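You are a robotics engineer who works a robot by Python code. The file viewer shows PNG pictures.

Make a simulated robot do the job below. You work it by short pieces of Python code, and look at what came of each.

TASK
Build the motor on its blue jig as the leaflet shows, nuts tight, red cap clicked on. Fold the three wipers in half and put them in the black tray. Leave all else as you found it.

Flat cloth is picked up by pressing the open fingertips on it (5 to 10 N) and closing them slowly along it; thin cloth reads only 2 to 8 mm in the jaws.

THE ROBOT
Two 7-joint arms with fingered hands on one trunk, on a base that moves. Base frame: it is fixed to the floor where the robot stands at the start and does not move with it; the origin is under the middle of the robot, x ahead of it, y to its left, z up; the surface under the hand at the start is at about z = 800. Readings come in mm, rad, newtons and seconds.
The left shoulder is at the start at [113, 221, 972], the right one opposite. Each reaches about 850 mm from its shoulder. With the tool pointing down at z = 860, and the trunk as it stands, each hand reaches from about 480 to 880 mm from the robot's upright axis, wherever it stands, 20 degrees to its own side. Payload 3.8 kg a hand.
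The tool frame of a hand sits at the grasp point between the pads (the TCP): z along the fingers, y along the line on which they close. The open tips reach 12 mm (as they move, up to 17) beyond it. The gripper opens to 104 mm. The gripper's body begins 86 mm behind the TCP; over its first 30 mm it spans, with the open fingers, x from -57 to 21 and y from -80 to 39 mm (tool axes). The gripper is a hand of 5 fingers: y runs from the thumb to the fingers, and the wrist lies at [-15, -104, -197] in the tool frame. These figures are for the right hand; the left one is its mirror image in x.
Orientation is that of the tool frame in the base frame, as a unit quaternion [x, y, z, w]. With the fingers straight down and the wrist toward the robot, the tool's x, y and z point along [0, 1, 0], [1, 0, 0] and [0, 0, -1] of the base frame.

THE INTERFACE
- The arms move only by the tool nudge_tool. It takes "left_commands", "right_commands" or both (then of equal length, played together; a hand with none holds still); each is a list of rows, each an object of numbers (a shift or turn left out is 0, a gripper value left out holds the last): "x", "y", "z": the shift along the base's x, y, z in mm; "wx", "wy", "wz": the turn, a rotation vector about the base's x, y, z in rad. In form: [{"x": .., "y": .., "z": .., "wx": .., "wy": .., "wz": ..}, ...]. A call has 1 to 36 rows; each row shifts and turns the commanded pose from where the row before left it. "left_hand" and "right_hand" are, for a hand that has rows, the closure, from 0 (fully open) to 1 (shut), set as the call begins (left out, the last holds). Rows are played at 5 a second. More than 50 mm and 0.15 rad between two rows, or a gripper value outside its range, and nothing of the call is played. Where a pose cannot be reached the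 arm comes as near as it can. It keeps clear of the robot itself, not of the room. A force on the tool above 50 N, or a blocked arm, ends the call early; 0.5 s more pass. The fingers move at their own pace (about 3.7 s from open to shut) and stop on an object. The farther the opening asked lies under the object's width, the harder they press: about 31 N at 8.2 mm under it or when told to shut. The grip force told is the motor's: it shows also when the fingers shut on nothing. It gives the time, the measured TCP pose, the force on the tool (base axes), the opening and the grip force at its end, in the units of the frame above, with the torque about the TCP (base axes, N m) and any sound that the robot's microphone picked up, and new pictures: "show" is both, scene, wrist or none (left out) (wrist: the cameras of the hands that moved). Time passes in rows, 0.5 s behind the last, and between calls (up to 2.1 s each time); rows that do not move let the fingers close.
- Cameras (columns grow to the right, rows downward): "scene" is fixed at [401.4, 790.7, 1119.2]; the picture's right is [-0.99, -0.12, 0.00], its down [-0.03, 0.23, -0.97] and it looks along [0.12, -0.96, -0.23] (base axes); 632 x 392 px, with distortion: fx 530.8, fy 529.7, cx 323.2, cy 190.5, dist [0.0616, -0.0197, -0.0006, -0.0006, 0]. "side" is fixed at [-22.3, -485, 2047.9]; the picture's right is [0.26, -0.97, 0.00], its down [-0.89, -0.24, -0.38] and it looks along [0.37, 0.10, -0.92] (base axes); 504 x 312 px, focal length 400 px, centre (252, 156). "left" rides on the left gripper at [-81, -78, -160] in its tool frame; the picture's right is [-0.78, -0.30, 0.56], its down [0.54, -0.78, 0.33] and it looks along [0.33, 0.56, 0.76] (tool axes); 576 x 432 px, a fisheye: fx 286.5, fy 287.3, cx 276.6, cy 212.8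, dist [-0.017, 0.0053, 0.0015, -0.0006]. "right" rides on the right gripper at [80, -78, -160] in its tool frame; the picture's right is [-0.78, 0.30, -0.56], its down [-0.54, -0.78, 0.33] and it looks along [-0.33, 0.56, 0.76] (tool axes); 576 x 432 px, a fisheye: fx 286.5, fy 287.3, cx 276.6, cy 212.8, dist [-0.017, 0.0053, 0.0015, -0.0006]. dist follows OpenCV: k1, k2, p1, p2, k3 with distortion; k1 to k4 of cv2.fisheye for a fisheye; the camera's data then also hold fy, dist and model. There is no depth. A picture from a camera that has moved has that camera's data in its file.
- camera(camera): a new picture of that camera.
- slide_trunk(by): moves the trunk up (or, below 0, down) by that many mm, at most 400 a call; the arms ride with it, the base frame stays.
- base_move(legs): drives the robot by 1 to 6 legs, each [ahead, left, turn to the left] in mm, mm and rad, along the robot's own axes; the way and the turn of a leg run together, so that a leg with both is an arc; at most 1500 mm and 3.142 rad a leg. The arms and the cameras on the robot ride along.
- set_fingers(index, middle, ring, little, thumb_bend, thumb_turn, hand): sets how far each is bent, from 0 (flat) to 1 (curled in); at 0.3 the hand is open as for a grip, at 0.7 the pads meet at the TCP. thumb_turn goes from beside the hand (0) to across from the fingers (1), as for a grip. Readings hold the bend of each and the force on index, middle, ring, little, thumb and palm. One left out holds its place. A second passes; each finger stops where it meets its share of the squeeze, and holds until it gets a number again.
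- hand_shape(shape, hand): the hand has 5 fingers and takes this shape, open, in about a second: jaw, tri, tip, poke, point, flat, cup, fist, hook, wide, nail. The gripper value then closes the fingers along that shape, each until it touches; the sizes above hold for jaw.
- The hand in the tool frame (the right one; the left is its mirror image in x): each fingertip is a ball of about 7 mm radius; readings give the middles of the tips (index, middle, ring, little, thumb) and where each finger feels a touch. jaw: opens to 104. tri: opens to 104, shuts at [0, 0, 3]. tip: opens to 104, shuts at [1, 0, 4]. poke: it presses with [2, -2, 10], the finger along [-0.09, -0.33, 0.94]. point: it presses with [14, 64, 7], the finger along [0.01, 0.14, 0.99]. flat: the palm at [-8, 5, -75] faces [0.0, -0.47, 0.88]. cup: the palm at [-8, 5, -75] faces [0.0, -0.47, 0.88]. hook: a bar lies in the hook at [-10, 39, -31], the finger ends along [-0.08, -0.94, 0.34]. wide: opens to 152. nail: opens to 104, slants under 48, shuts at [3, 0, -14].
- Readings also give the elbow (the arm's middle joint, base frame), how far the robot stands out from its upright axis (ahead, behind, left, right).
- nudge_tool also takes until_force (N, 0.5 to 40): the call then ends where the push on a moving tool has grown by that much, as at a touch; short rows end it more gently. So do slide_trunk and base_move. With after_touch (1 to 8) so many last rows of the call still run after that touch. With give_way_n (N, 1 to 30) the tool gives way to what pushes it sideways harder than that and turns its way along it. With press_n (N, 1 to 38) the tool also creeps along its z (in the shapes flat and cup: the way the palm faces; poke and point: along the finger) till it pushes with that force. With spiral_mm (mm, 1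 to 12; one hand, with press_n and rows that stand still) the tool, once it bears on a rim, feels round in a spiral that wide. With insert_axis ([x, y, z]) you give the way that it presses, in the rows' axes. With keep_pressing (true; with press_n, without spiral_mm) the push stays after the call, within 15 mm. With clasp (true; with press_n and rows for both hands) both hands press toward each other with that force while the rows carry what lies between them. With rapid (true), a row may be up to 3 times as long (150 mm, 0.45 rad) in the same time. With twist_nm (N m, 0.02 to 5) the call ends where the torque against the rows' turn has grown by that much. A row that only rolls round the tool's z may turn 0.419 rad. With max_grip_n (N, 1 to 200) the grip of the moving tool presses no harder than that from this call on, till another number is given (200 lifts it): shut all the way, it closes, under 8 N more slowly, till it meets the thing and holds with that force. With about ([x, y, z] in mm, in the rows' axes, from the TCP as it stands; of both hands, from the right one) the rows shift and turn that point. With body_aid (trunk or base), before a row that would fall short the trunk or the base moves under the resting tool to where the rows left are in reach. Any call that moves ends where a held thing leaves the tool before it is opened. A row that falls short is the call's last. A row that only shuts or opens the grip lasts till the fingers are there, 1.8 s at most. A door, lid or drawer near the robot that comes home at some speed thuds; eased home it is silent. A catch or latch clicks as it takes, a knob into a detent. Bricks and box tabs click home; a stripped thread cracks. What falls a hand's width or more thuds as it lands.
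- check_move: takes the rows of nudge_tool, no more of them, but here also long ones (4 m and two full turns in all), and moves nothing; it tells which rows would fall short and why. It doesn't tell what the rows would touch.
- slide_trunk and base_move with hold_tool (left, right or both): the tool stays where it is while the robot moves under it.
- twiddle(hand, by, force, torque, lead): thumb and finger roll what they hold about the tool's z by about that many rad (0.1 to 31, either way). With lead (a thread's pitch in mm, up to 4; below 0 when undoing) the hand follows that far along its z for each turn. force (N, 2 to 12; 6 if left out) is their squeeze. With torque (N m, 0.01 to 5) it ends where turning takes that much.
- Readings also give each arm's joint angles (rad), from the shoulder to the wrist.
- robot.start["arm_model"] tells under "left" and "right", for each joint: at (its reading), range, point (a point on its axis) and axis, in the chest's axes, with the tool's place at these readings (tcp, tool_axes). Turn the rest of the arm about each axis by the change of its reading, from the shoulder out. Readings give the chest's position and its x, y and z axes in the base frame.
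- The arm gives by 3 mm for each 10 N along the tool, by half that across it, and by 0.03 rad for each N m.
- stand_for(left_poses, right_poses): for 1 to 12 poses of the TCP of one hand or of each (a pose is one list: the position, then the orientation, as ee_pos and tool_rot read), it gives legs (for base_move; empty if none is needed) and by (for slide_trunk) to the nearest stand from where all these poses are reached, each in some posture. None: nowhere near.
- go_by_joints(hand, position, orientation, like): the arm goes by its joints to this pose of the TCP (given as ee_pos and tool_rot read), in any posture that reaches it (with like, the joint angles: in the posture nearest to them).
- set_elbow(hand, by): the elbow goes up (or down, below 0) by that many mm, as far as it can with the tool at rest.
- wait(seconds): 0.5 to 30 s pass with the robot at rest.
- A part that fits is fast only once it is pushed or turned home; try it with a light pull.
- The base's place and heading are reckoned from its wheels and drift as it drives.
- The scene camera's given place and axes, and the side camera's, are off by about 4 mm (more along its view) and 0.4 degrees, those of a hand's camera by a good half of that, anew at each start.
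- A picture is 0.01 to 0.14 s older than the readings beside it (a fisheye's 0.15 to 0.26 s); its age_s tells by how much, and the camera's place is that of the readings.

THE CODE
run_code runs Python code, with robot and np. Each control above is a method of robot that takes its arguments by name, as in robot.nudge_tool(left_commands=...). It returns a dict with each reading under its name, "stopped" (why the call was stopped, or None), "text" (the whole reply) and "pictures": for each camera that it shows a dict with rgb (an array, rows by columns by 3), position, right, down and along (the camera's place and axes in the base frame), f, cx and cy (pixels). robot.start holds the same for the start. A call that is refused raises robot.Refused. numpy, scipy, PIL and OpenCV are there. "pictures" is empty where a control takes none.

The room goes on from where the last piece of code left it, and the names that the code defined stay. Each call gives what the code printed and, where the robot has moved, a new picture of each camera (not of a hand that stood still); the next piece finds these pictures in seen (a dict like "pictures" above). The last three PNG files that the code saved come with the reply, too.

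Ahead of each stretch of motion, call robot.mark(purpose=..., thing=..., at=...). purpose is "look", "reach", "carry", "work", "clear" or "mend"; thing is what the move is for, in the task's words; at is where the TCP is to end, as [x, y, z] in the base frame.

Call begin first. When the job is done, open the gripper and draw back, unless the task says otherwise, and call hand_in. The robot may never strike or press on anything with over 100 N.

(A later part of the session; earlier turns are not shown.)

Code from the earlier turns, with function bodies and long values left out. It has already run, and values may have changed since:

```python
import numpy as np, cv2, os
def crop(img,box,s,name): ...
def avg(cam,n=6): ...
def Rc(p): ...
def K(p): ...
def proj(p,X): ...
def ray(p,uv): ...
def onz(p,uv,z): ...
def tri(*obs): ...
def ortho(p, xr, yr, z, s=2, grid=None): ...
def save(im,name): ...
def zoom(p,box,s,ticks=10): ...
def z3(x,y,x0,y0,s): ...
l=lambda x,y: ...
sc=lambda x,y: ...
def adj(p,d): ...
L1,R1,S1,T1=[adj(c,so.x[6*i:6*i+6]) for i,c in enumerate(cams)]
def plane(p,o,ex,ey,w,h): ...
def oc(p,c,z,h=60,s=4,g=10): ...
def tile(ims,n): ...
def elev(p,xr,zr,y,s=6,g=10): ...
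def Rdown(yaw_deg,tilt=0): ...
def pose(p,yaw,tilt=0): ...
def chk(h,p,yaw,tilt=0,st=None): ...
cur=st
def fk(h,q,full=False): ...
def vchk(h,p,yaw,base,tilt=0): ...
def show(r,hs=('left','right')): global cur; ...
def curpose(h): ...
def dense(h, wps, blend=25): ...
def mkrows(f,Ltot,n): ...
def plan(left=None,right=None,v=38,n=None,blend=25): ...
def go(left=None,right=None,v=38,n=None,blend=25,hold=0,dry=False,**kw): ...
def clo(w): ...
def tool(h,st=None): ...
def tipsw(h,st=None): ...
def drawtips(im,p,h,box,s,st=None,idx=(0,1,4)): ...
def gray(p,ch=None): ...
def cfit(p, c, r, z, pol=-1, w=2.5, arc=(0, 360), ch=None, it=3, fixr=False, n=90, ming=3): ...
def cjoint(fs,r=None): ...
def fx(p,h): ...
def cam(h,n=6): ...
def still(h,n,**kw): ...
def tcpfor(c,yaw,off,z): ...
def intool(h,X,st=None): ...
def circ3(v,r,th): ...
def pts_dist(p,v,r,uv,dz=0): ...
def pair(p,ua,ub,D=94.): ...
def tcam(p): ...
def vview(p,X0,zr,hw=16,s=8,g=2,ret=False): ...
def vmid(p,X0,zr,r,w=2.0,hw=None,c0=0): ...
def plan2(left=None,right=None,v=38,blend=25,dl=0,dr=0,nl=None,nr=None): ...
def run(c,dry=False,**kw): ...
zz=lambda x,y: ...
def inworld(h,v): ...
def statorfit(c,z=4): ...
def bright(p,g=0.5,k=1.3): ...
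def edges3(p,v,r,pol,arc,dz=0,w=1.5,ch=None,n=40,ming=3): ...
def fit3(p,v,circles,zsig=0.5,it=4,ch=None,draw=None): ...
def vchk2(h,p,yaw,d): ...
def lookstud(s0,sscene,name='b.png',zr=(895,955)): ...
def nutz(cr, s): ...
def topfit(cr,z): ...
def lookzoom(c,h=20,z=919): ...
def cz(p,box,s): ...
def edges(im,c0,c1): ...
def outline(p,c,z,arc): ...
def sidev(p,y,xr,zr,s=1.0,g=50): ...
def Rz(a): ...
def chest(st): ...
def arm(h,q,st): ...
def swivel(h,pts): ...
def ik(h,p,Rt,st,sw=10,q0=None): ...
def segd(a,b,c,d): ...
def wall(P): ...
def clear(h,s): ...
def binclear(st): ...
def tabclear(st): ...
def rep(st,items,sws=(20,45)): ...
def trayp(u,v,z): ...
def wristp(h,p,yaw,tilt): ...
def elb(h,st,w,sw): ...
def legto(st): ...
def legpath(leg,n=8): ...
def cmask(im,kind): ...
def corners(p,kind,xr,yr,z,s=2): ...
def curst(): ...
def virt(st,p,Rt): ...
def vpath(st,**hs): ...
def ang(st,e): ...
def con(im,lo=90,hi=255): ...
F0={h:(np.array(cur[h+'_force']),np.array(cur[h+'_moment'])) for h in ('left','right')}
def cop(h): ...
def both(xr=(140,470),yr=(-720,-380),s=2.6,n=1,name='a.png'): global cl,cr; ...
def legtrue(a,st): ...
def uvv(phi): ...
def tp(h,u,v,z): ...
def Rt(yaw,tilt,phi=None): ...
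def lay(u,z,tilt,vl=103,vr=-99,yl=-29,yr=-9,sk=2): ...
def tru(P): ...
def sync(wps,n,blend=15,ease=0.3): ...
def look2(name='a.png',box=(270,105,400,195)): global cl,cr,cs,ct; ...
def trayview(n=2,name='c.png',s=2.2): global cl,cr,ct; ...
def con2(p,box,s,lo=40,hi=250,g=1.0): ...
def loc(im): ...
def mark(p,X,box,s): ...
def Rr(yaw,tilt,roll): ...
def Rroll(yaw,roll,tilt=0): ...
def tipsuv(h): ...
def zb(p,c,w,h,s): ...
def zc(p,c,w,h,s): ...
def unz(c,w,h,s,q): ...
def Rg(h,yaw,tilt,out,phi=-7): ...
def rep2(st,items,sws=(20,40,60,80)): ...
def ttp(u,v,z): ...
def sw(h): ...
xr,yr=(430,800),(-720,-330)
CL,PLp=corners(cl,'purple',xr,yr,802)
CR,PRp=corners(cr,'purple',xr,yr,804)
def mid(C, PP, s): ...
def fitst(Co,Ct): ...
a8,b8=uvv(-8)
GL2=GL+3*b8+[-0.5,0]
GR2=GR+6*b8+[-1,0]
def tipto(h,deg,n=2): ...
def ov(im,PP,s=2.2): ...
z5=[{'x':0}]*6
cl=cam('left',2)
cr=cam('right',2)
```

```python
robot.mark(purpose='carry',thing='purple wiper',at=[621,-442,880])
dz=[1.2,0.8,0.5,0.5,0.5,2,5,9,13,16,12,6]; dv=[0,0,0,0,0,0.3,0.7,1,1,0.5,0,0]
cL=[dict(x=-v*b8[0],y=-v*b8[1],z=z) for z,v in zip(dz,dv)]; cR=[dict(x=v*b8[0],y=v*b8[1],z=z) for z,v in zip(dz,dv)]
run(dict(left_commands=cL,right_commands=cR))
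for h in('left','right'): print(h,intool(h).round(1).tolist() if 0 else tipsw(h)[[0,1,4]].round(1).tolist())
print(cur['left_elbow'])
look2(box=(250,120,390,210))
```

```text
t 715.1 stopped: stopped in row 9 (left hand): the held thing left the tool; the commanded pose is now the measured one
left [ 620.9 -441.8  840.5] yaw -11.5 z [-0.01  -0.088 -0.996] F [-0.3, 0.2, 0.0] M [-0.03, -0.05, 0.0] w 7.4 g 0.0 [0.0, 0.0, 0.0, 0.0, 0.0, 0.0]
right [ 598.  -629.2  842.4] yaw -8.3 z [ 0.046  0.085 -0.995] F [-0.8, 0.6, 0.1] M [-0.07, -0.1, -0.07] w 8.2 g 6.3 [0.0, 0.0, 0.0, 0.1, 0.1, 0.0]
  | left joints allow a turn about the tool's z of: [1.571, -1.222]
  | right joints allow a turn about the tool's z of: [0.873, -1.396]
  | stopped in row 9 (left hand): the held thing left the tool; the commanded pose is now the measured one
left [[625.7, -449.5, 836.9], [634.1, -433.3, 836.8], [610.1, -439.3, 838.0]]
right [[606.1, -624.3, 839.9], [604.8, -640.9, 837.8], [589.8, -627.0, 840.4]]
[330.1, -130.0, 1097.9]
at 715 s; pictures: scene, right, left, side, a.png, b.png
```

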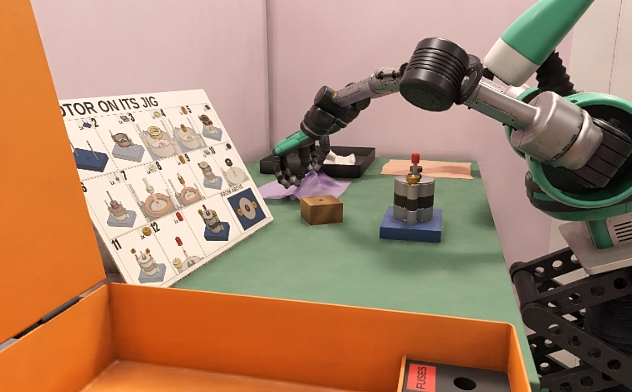

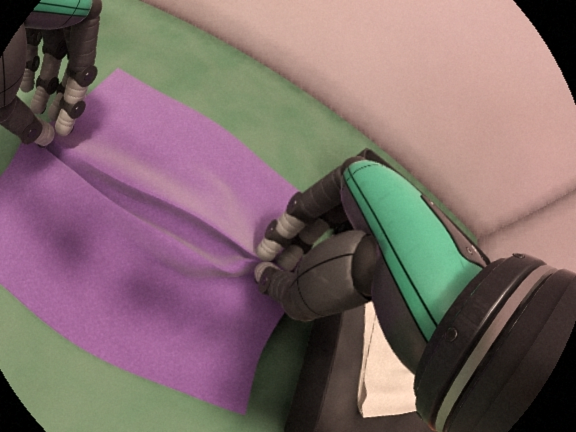

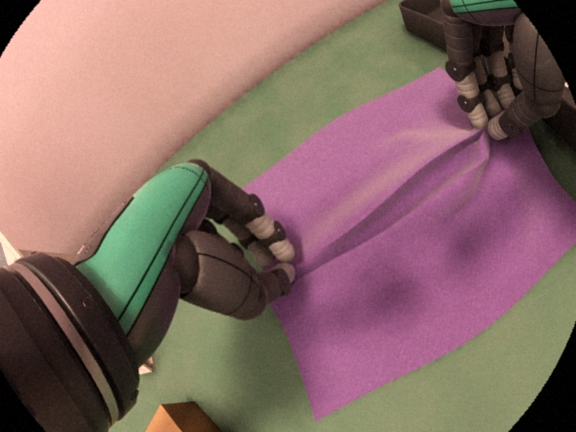

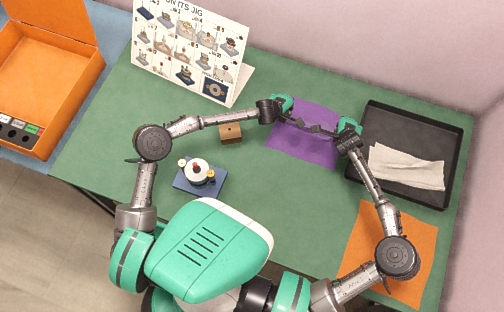

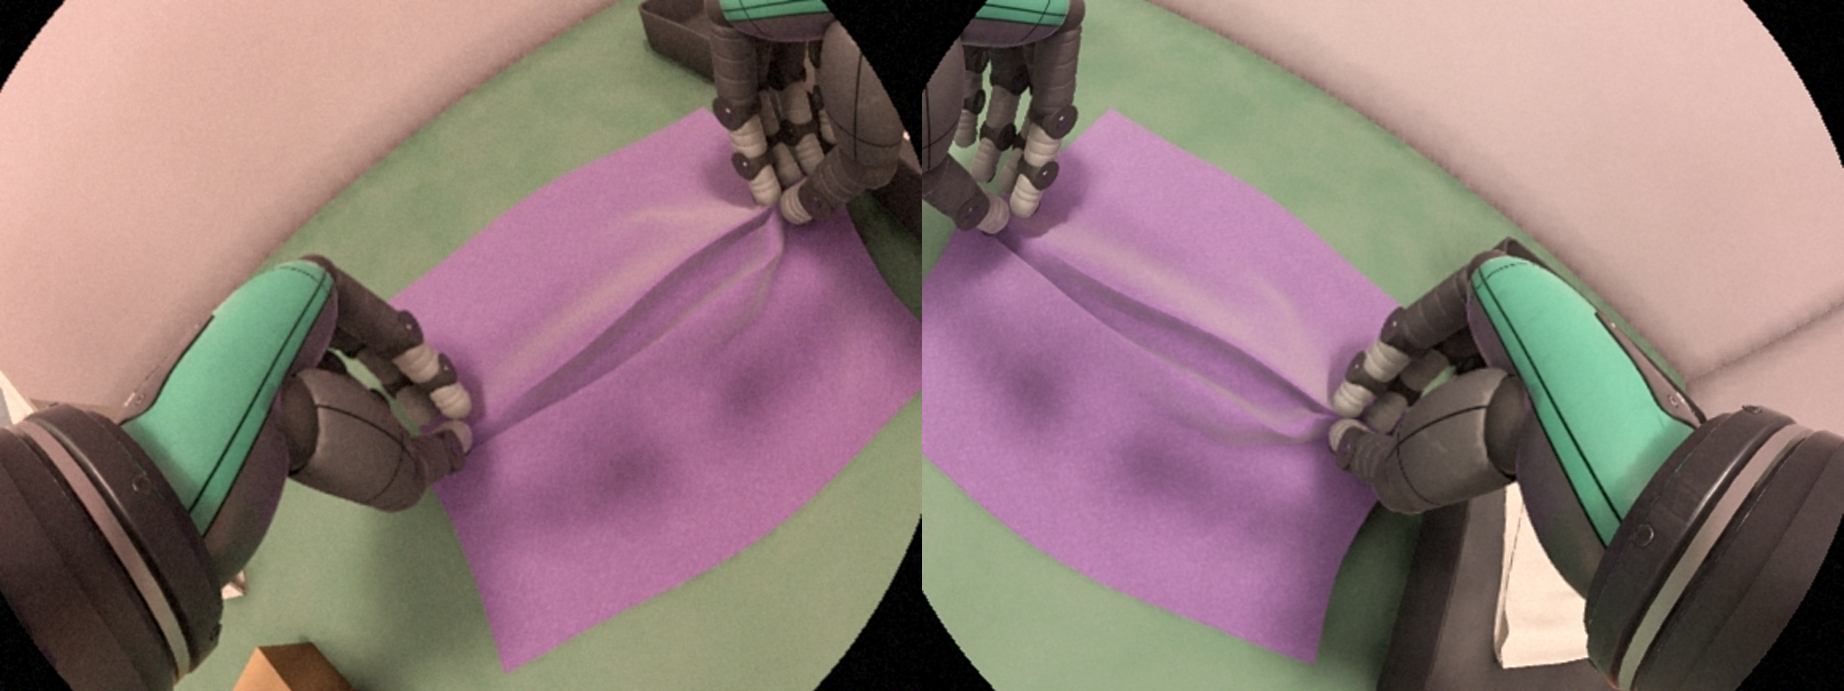

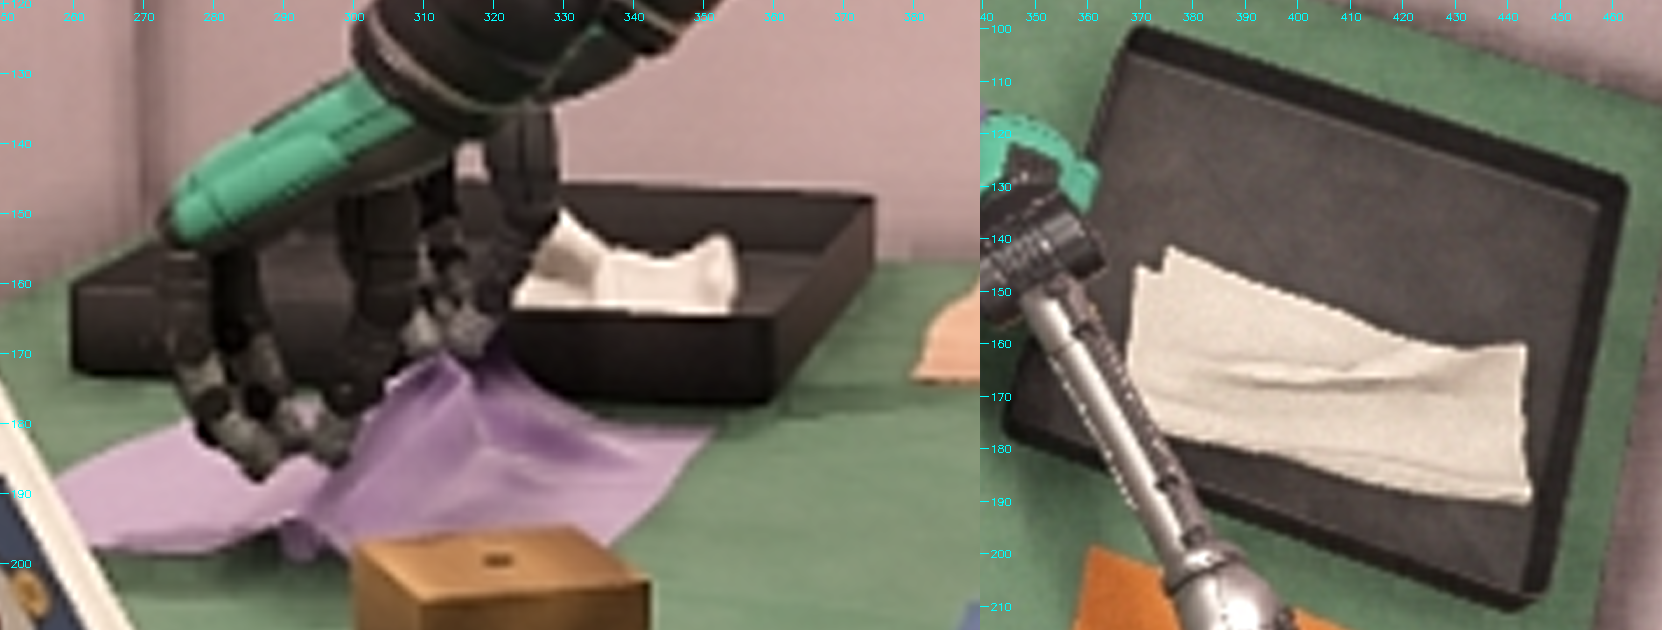

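```python
cl=cam('left',4); cr=cam('right',4); cs=dict(S1,rgb=avg('scene',6)['rgb'])
def zz(p,X,w,h,s,g=1.6):
    c=proj(p,np.array(X,float)[None])[0]; x0=int(max(0,c[0]-w/2)); y0=int(max(0,c[1]-h/2)); im=p['rgb'][y0:y0+h,x0:x0+w].astype(np.float32)
    im=cv2.resize(im,None,fx=s,fy=s,interpolation=cv2.INTER_CUBIC); gg=cv2.GaussianBlur(im,(0,0),14); o=np.clip((im+g*(im-gg))*1.35,0,255).astype(np.uint8)
    out=np.zeros((h*s,w*s,3),np.uint8); out[:o.shape[0],:o.shape[1]]=o; return out
save(np.vstack([np.hstack([zz(cl,(620,-455,815),110,80,8),zz(cr,(626,-470,815),110,80,8)]),np.hstack([zz(cl,(592,-610,830),110,80,8),zz(cr,(598,-620,830),110,80,8)])]),'a.png')
save(np.hstack([ov(ortho(cl,xr,yr,802,2.2,25),PLp),ov(ortho(cr,xr,yr,804,2.2,25),PRp)]),'b.png')
save(zoom(cs,(255,155,355,210),14),'c.png')
```

```text
at 715 s; pictures: a.png, b.png, c.png
```

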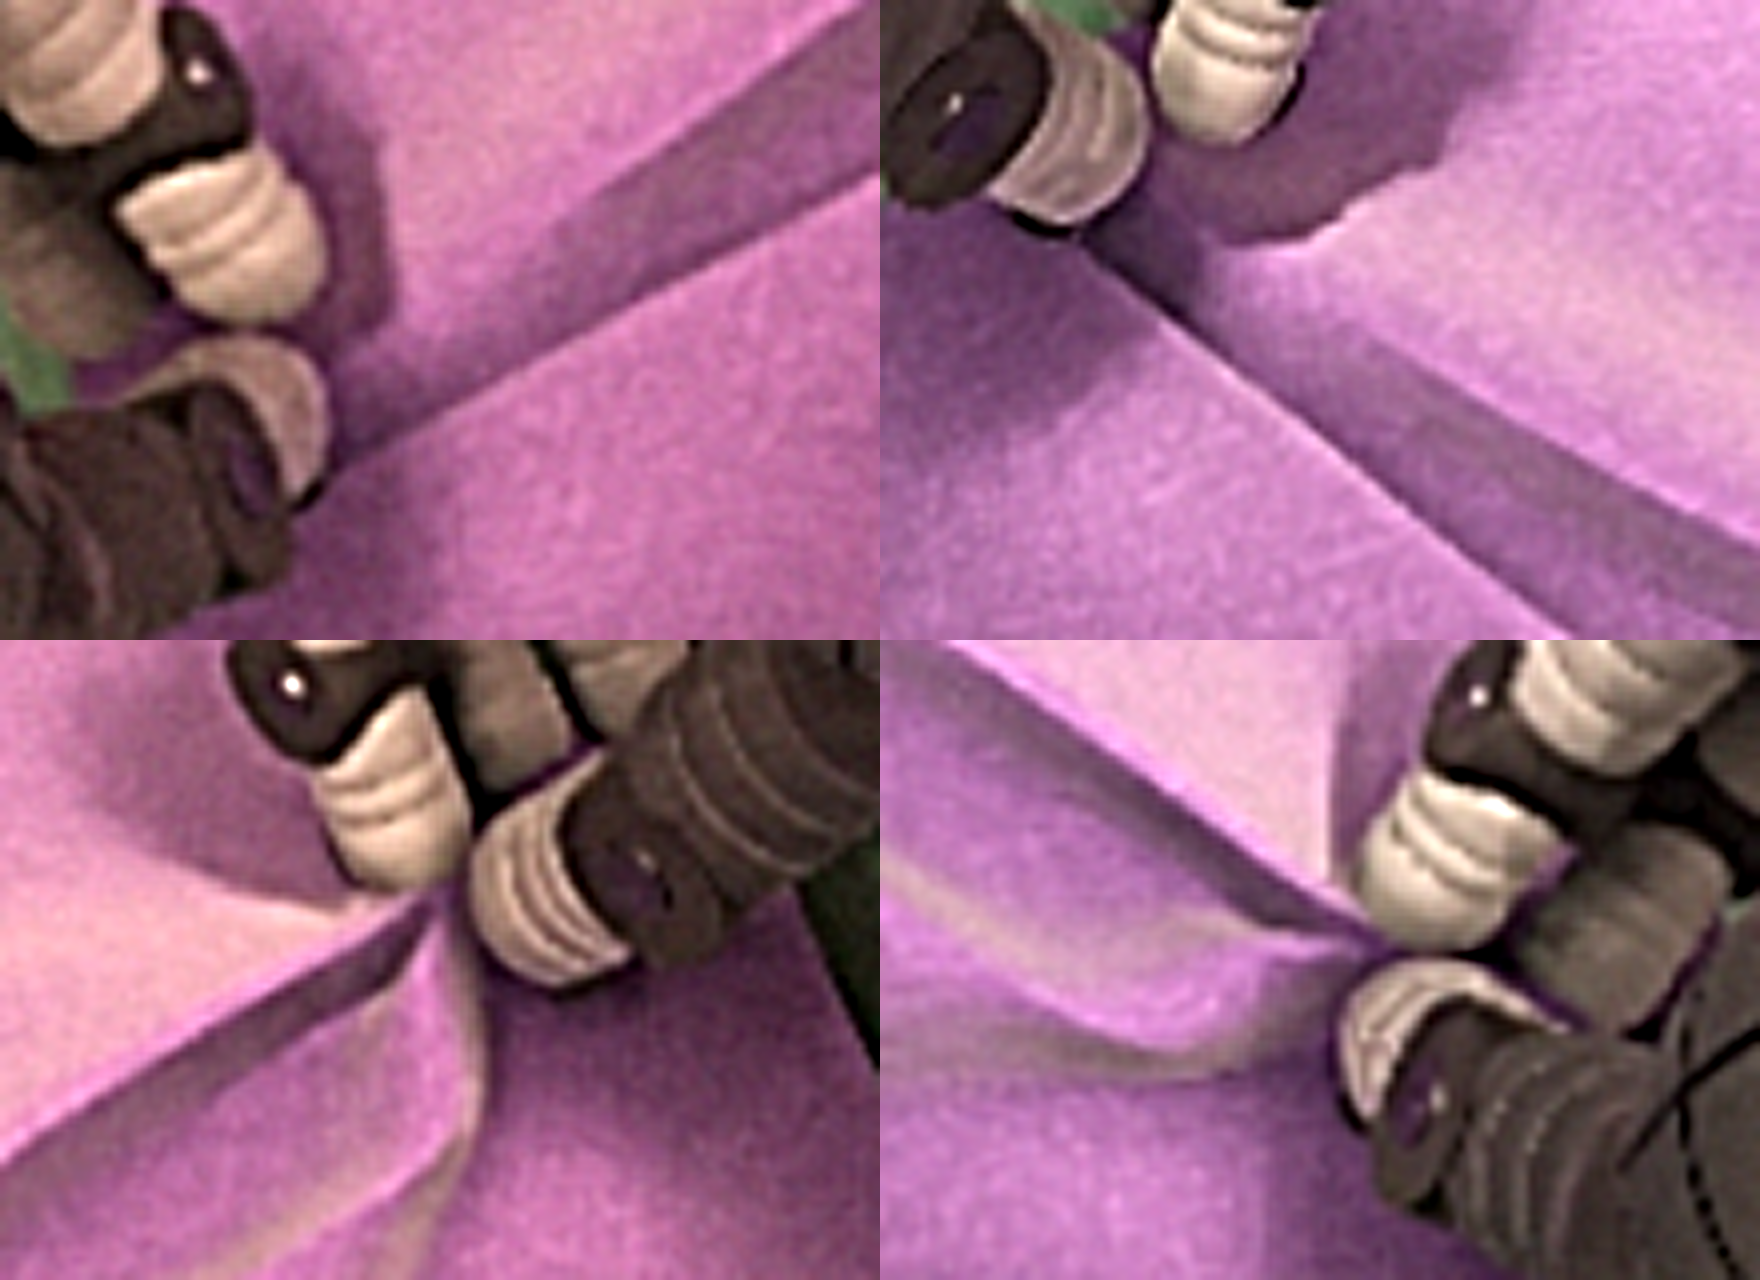

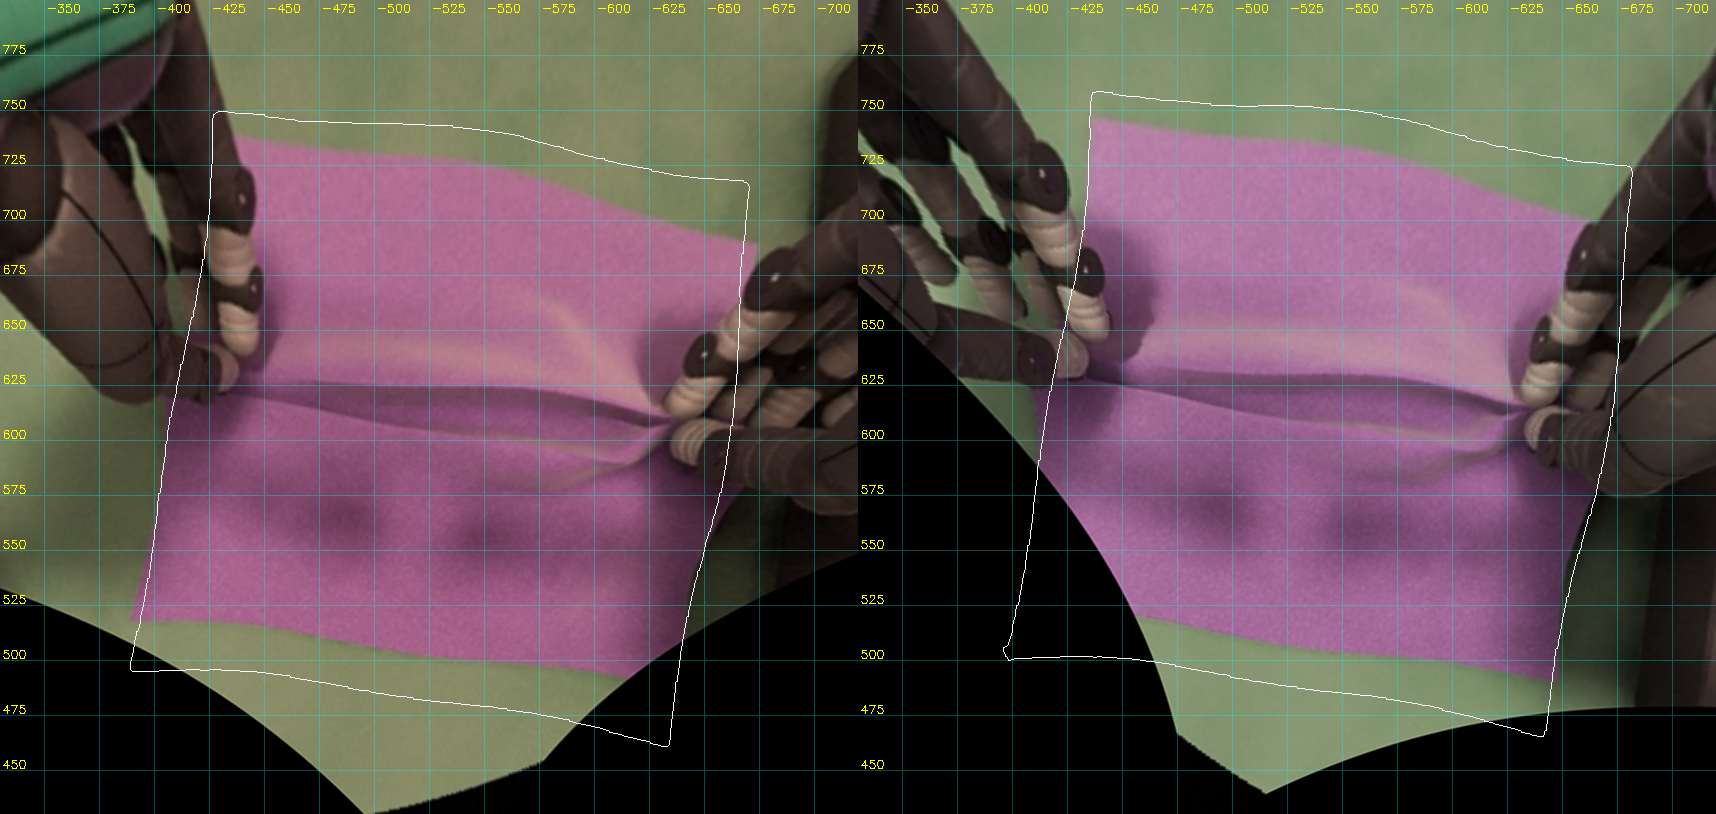

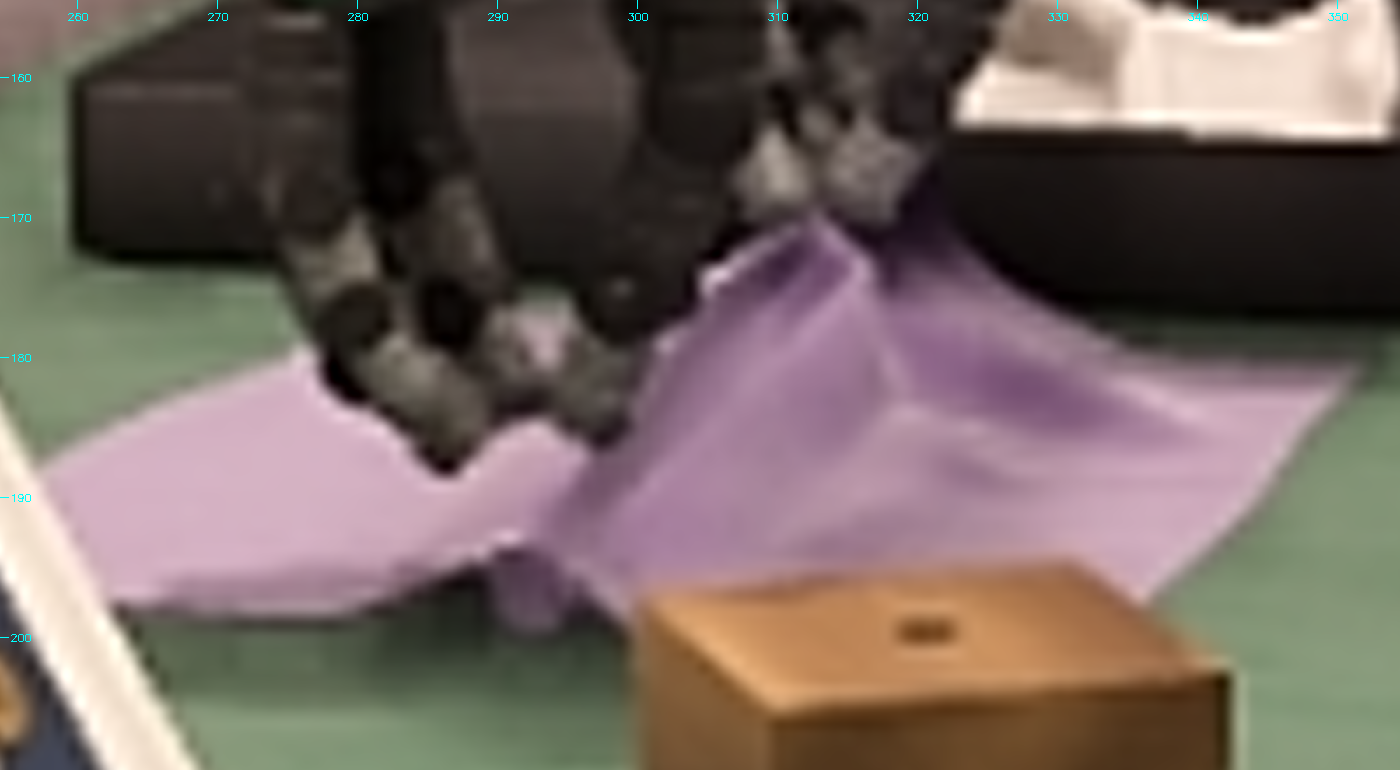

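```python
robot.mark(purpose='mend',thing='purple wiper',at=[582,-434,815])
RL3,RR3=Rg('left',-11.5,3.0,3,-8),Rg('right',-8,5.0,3,-8)
c=sync([((np.r_[GL2,829],RL3),(np.r_[GR2,824],Rg('right',-8,3,4,-8)))],4); run(c,left_hand=clo(56))
c=sync([((np.r_[GL2,819],RL3),(np.r_[GR2,821],RR3))],8); run(c,right_hand=clo(56))
for h in('left','right'): print(h,tipsw(h)[[0,1,4]].round(1).tolist()); F0[h]=(np.array(cur[h+'_force']),np.array(cur[h+'_moment']))
cl=cam('left',2); cr=cam('right',2)
save(np.hstack([ov(ortho(cl,xr,yr,802,2.2,25),PLp),ov(ortho(cr,xr,yr,804,2.2,25),PRp)]),'a.png')
```

```text
t 716.4 stopped: None
left [ 620.2 -437.9  828.8] yaw -11.5 z [ 0.044 -0.057 -0.997] F [-0.2, 0.0, -0.1] M [0.0, -0.05, 0.0] w 55.2 g 0.0 [0.1, 0.0, 0.0, 0.1, 0.0, 0.0]
right [ 598.1 -633.4  824. ] yaw -8.2 z [ 0.06   0.062 -0.996] F [-0.5, 0.2, 0.4] M [-0.02, -0.05, -0.02] w 8.2 g 5.9 [0.0, 0.0, 0.1, 0.1, 0.1, 0.1]
  | left joints allow a turn about the tool's z of: [1.571, -1.396]
  | right joints allow a turn about the tool's z of: [0.873, -1.396]
t 718.4 stopped: None
left [ 621.5 -437.2  818.9] yaw -11.5 z [ 0.041 -0.057 -0.998] F [-0.4, 0.1, 0.1] M [0.0, -0.05, 0.01] w 55.3 g 0.1 [0.0, 0.0, 0.0, 0.0, 0.0, 0.0]
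right [ 598.6 -633.8  820.6] yaw -7.8 z [ 0.092  0.041 -0.995] F [-0.3, 0.2, 0.5] M [-0.03, -0.01, -0.03] w 55.4 g 0.0 [0.1, 0.0, 0.0, 0.0, 0.0, 0.1]
  | left joints allow a turn about the tool's z of: [1.571, -1.396]
  | right joints allow a turn about the tool's z of: [0.873, -1.571]
left [[655.4, -449.7, 816.8], [658.6, -434.0, 816.9], [586.1, -430.4, 813.9]]
right [[634.7, -632.9, 820.1], [631.9, -649.2, 819.0], [563.7, -628.9, 814.2]]
at 718 s; pictures: scene, right, left, side, a.png
```

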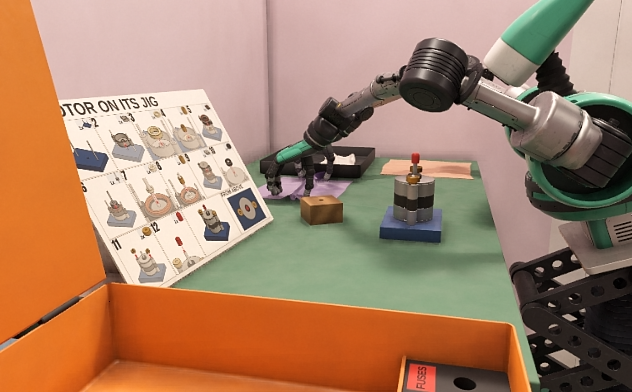

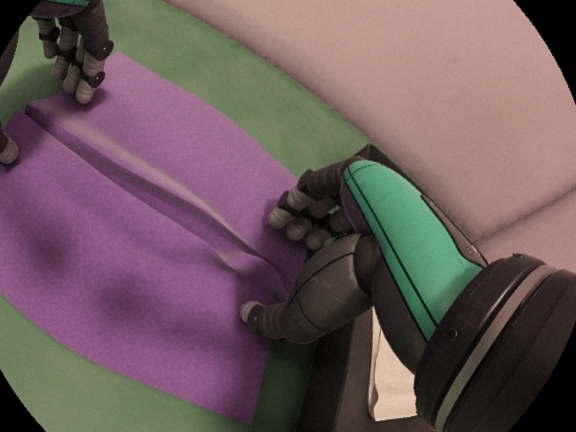

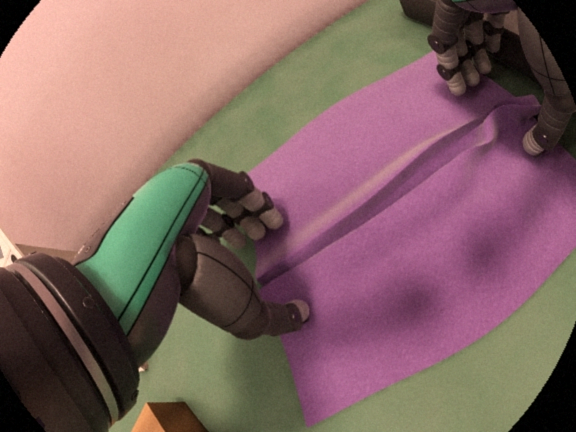

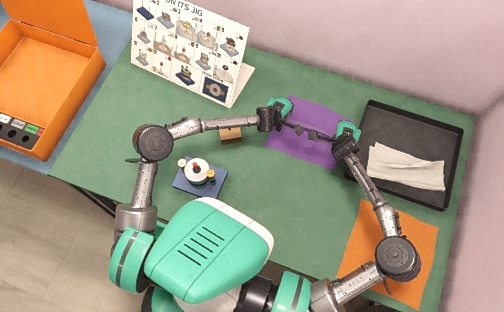

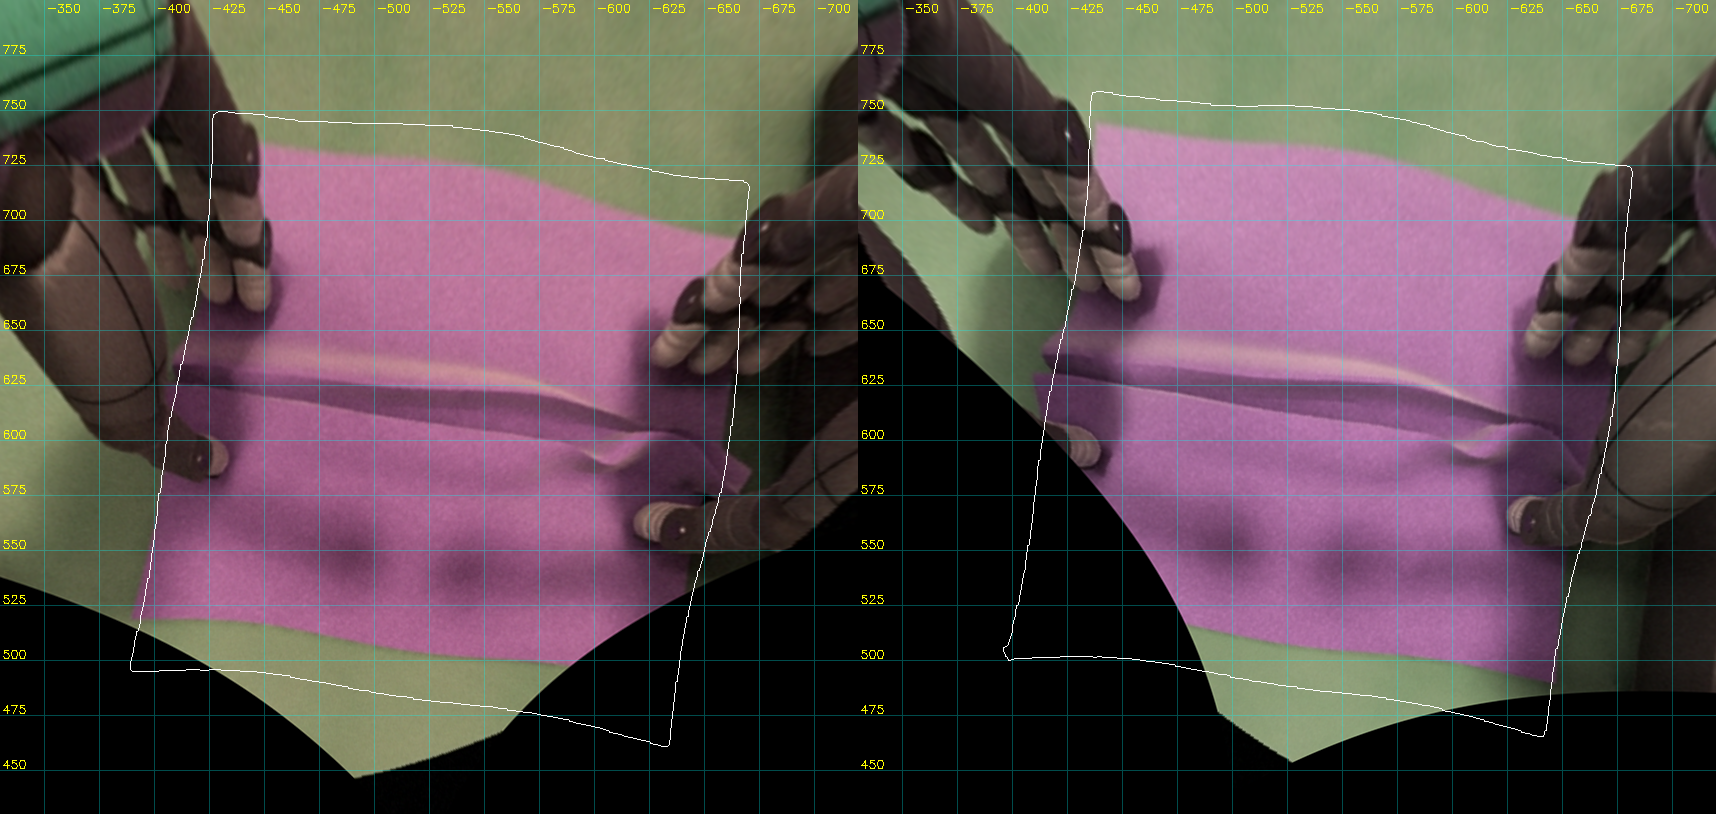

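```python
def rows_u(h,us,tilt=0,nt=2):
    t=tipto(h,-tilt,nt) if tilt else []
    out=[]
    for k,u in enumerate(us):
        r_=dict(t[k]) if k<len(t) else {}
        r_.update(x=u*a8[0],y=u*a8[1]); out.append(r_)
    return out
us=np.array([0,0,0,0,-4,-8,-10,-10,-9,-5])
show(robot.nudge_tool(left_commands=rows_u('left',us*0.95,4),right_commands=rows_u('right',us*1.13,4),press_n=5))
for h in('left','right'): print(h,cop(h),tipsw(h)[[0,1,4]].round(1).tolist())
cl=cam('left',2); cr=cam('right',2); xr=(400,770)
save(np.hstack([ov(ortho(cl,xr,yr,802,2.2,25),PLp),ov(ortho(cr,xr,yr,804,2.2,25),PRp)]),'a.png')
```

```text
t 720.9 stopped: None
left [ 580.1 -432.2  817.9] yaw -11.3 z [ 0.118 -0.079 -0.99 ] F [5.2, -1.5, 8.7] M [0.02, 0.21, 0.02] w 57.1 g 0.0 [0.1, 0.0, 0.0, 0.1, 0.0, 0.0]
right [ 549.9 -625.1  819.7] yaw -7.7 z [ 0.166  0.034 -0.986] F [6.1, -0.3, 9.8] M [0.02, 0.2, -0.04] w 57.5 g 0.0 [0.1, 0.0, 0.1, 0.0, 0.1, 0.0]
  | left joints allow a turn about the tool's z of: [2.269, -1.92]
  | right joints allow a turn about the tool's z of: [1.222, -0.524]
left (array([ -3.8, -29.8]), array([ 5.6, -1.6,  8.6])) [[614.0, -444.6, 818.7], [617.3, -428.9, 818.7], [546.5, -427.8, 810.3]]
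right (array([  2.5, -22.8]), array([ 6.4, -0.5,  9.3])) [[586.0, -624.1, 821.9], [583.2, -640.4, 820.7], [517.4, -619.1, 810.8]]
at 721 s; pictures: scene, right, left, side, a.png
```

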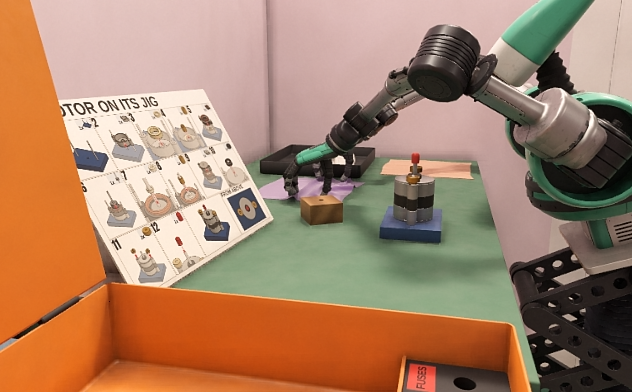

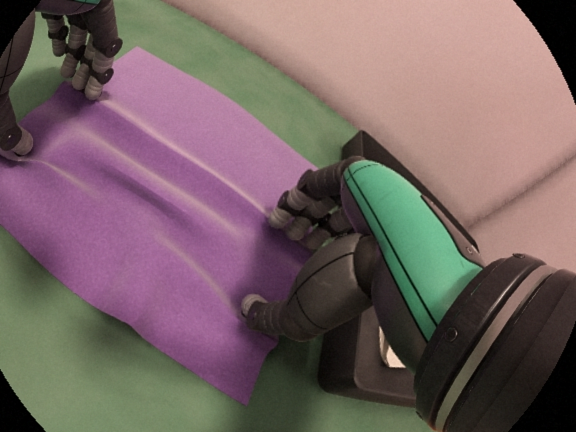

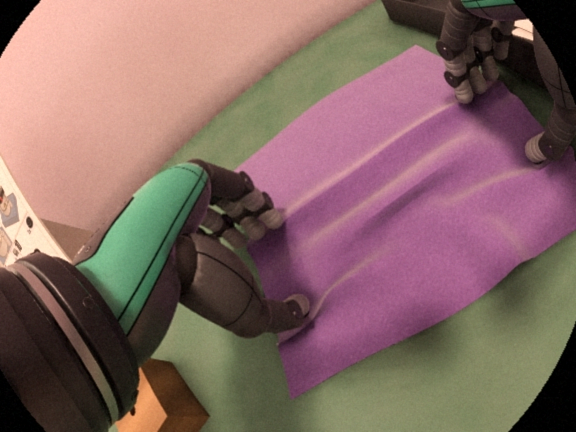

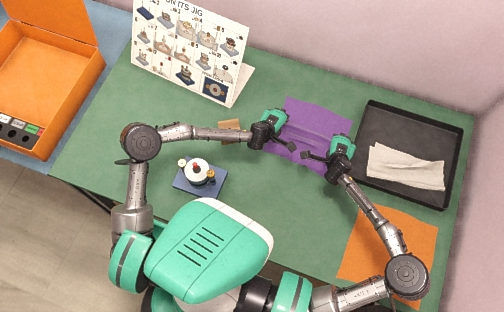

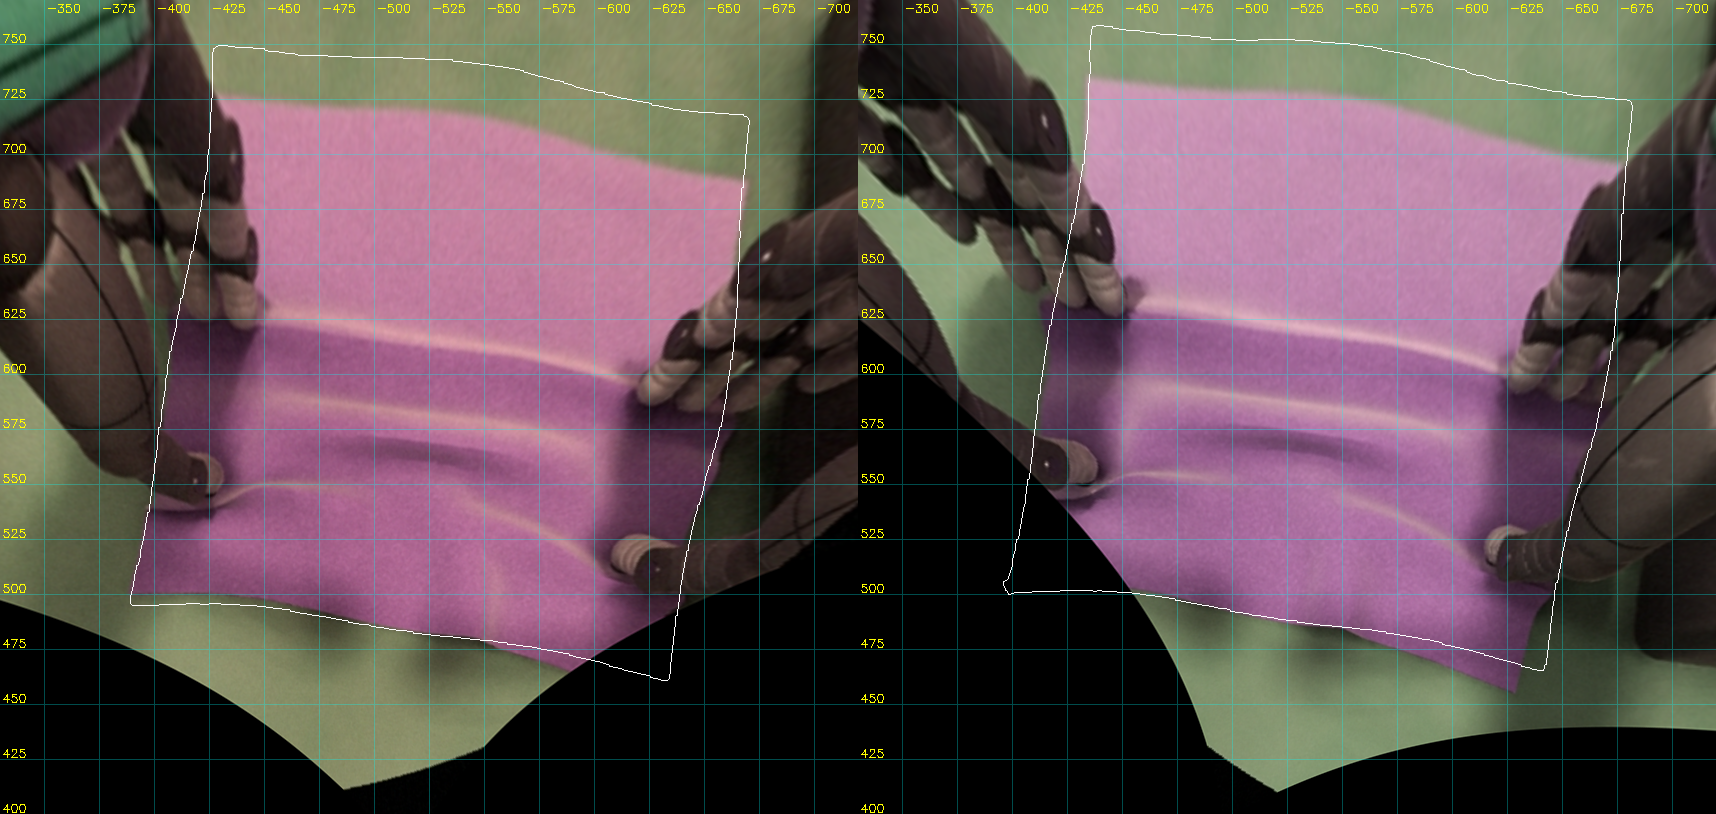

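```python
GL3=np.array([600,-435.5]); GR3=np.array([577.5,-630.5])
RL4,RR4=Rg('left',-11.5,1.5,3,-8),Rg('right',-8,3.5,3,-8)
robot.mark(purpose='mend',thing='purple wiper',at=np.r_[GL3,814].round(0).tolist())
pL=curpose('left')[0]; pR=curpose('right')[0]
c=sync([((np.r_[pL[:2]+4*a8,828],Rg('left',-11.5,6,3,-8)),(np.r_[pR[:2]+5*a8,830],Rg('right',-8,8,3,-8))),((np.r_[GL3+3*a8,828],RL4),(np.r_[GR3+3*a8,830],RR4)),((np.r_[GL3,818],RL4),(np.r_[GR3,820],RR4))],8,blend=5)
run(c,left_hand=clo(27),right_hand=clo(27))
for h in('left','right'): F0[h]=(np.array(cur[h+'_force']),np.array(cur[h+'_moment']))
z5=[{'x':0}]*5
show(robot.nudge_tool(left_commands=z5,right_commands=z5,press_n=6))
for h in('left','right'): print(h,cop(h),tipsw(h)[[0,1,4]].round(1).tolist())
def pv(n=2):
    global cl,cr
    cl=cam('left',n); cr=cam('right',n)
    save(np.hstack([ov(ortho(cl,xr,yr,802,2.2,25),PLp),ov(ortho(cr,xr,yr,804,2.2,25),PRp)]),'a.png')
    pL=np.array(cur['left_ee_pos'])+[0,-15,-3]; pR=np.array(cur['right_ee_pos'])+[0,15,-3]
    save(np.vstack([np.hstack([zz(cl,pL,110,75,8),zz(cr,pL+[6,-9,0],110,75,8)]),np.hstack([zz(cl,pR-[6,-9,0],110,75,8),zz(cr,pR,110,75,8)])]),'b.png')
pv()
```

```text
t 723.0 stopped: None
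left [ 597.8 -435.4  814.4] yaw -11.8 z [ 0.012 -0.052 -0.999] F [0.1, -0.3, 3.1] M [0.0, 0.04, 0.0] w 25.7 g 0.3 [0.0, 0.1, 0.0, 0.1, 0.0, 0.0]
right [ 575.2 -631.   816.4] yaw -7.8 z [ 0.068  0.038 -0.997] F [-0.5, -0.1, 3.8] M [0.02, 0.0, -0.01] w 26.2 g 0.1 [0.0, 0.1, 0.0, 0.1, 0.1, 0.1]
  | left joints allow a turn about the tool's z of: [1.745, -1.571]
  | right joints allow a turn about the tool's z of: [1.047, -1.745]
t 724.4 stopped: None
left [ 598.2 -435.8  814.1] yaw -11.8 z [ 0.013 -0.054 -0.998] F [0.5, -0.9, 7.5] M [0.06, 0.1, 0.04] w 28.0 g 0.0 [0.0, 0.0, 0.0, 0.0, 0.0, 0.0]
right [ 575.4 -630.7  816.5] yaw -7.8 z [ 0.068  0.038 -0.997] F [0.6, -0.2, 5.9] M [0.01, 0.04, -0.02] w 26.6 g 0.1 [0.0, 0.1, 0.0, 0.1, 0.0, 0.0]
  | left_mean force: [0.34, -0.65, 4.81]
  | right_mean force: [-0.15, -0.15, 5.58]
  | left joints allow a turn about the tool's z of: [1.745, -1.571]
  | right joints allow a turn about the tool's z of: [1.047, -1.745]
left (array([ 10.5, -16.1]), array([ 0.4, -0.6,  4.4])) [[616.9, -446.3, 810.8], [620.5, -430.1, 810.2], [576.6, -431.7, 810.9]]
right (array([ -7.2, -18.2]), array([ 1.1, -0.1,  2.1])) [[596.4, -627.0, 814.6], [594.0, -644.4, 813.6], [554.8, -627.4, 812.1]]
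at 724 s; pictures: scene, right, left, side, a.png, b.png
```

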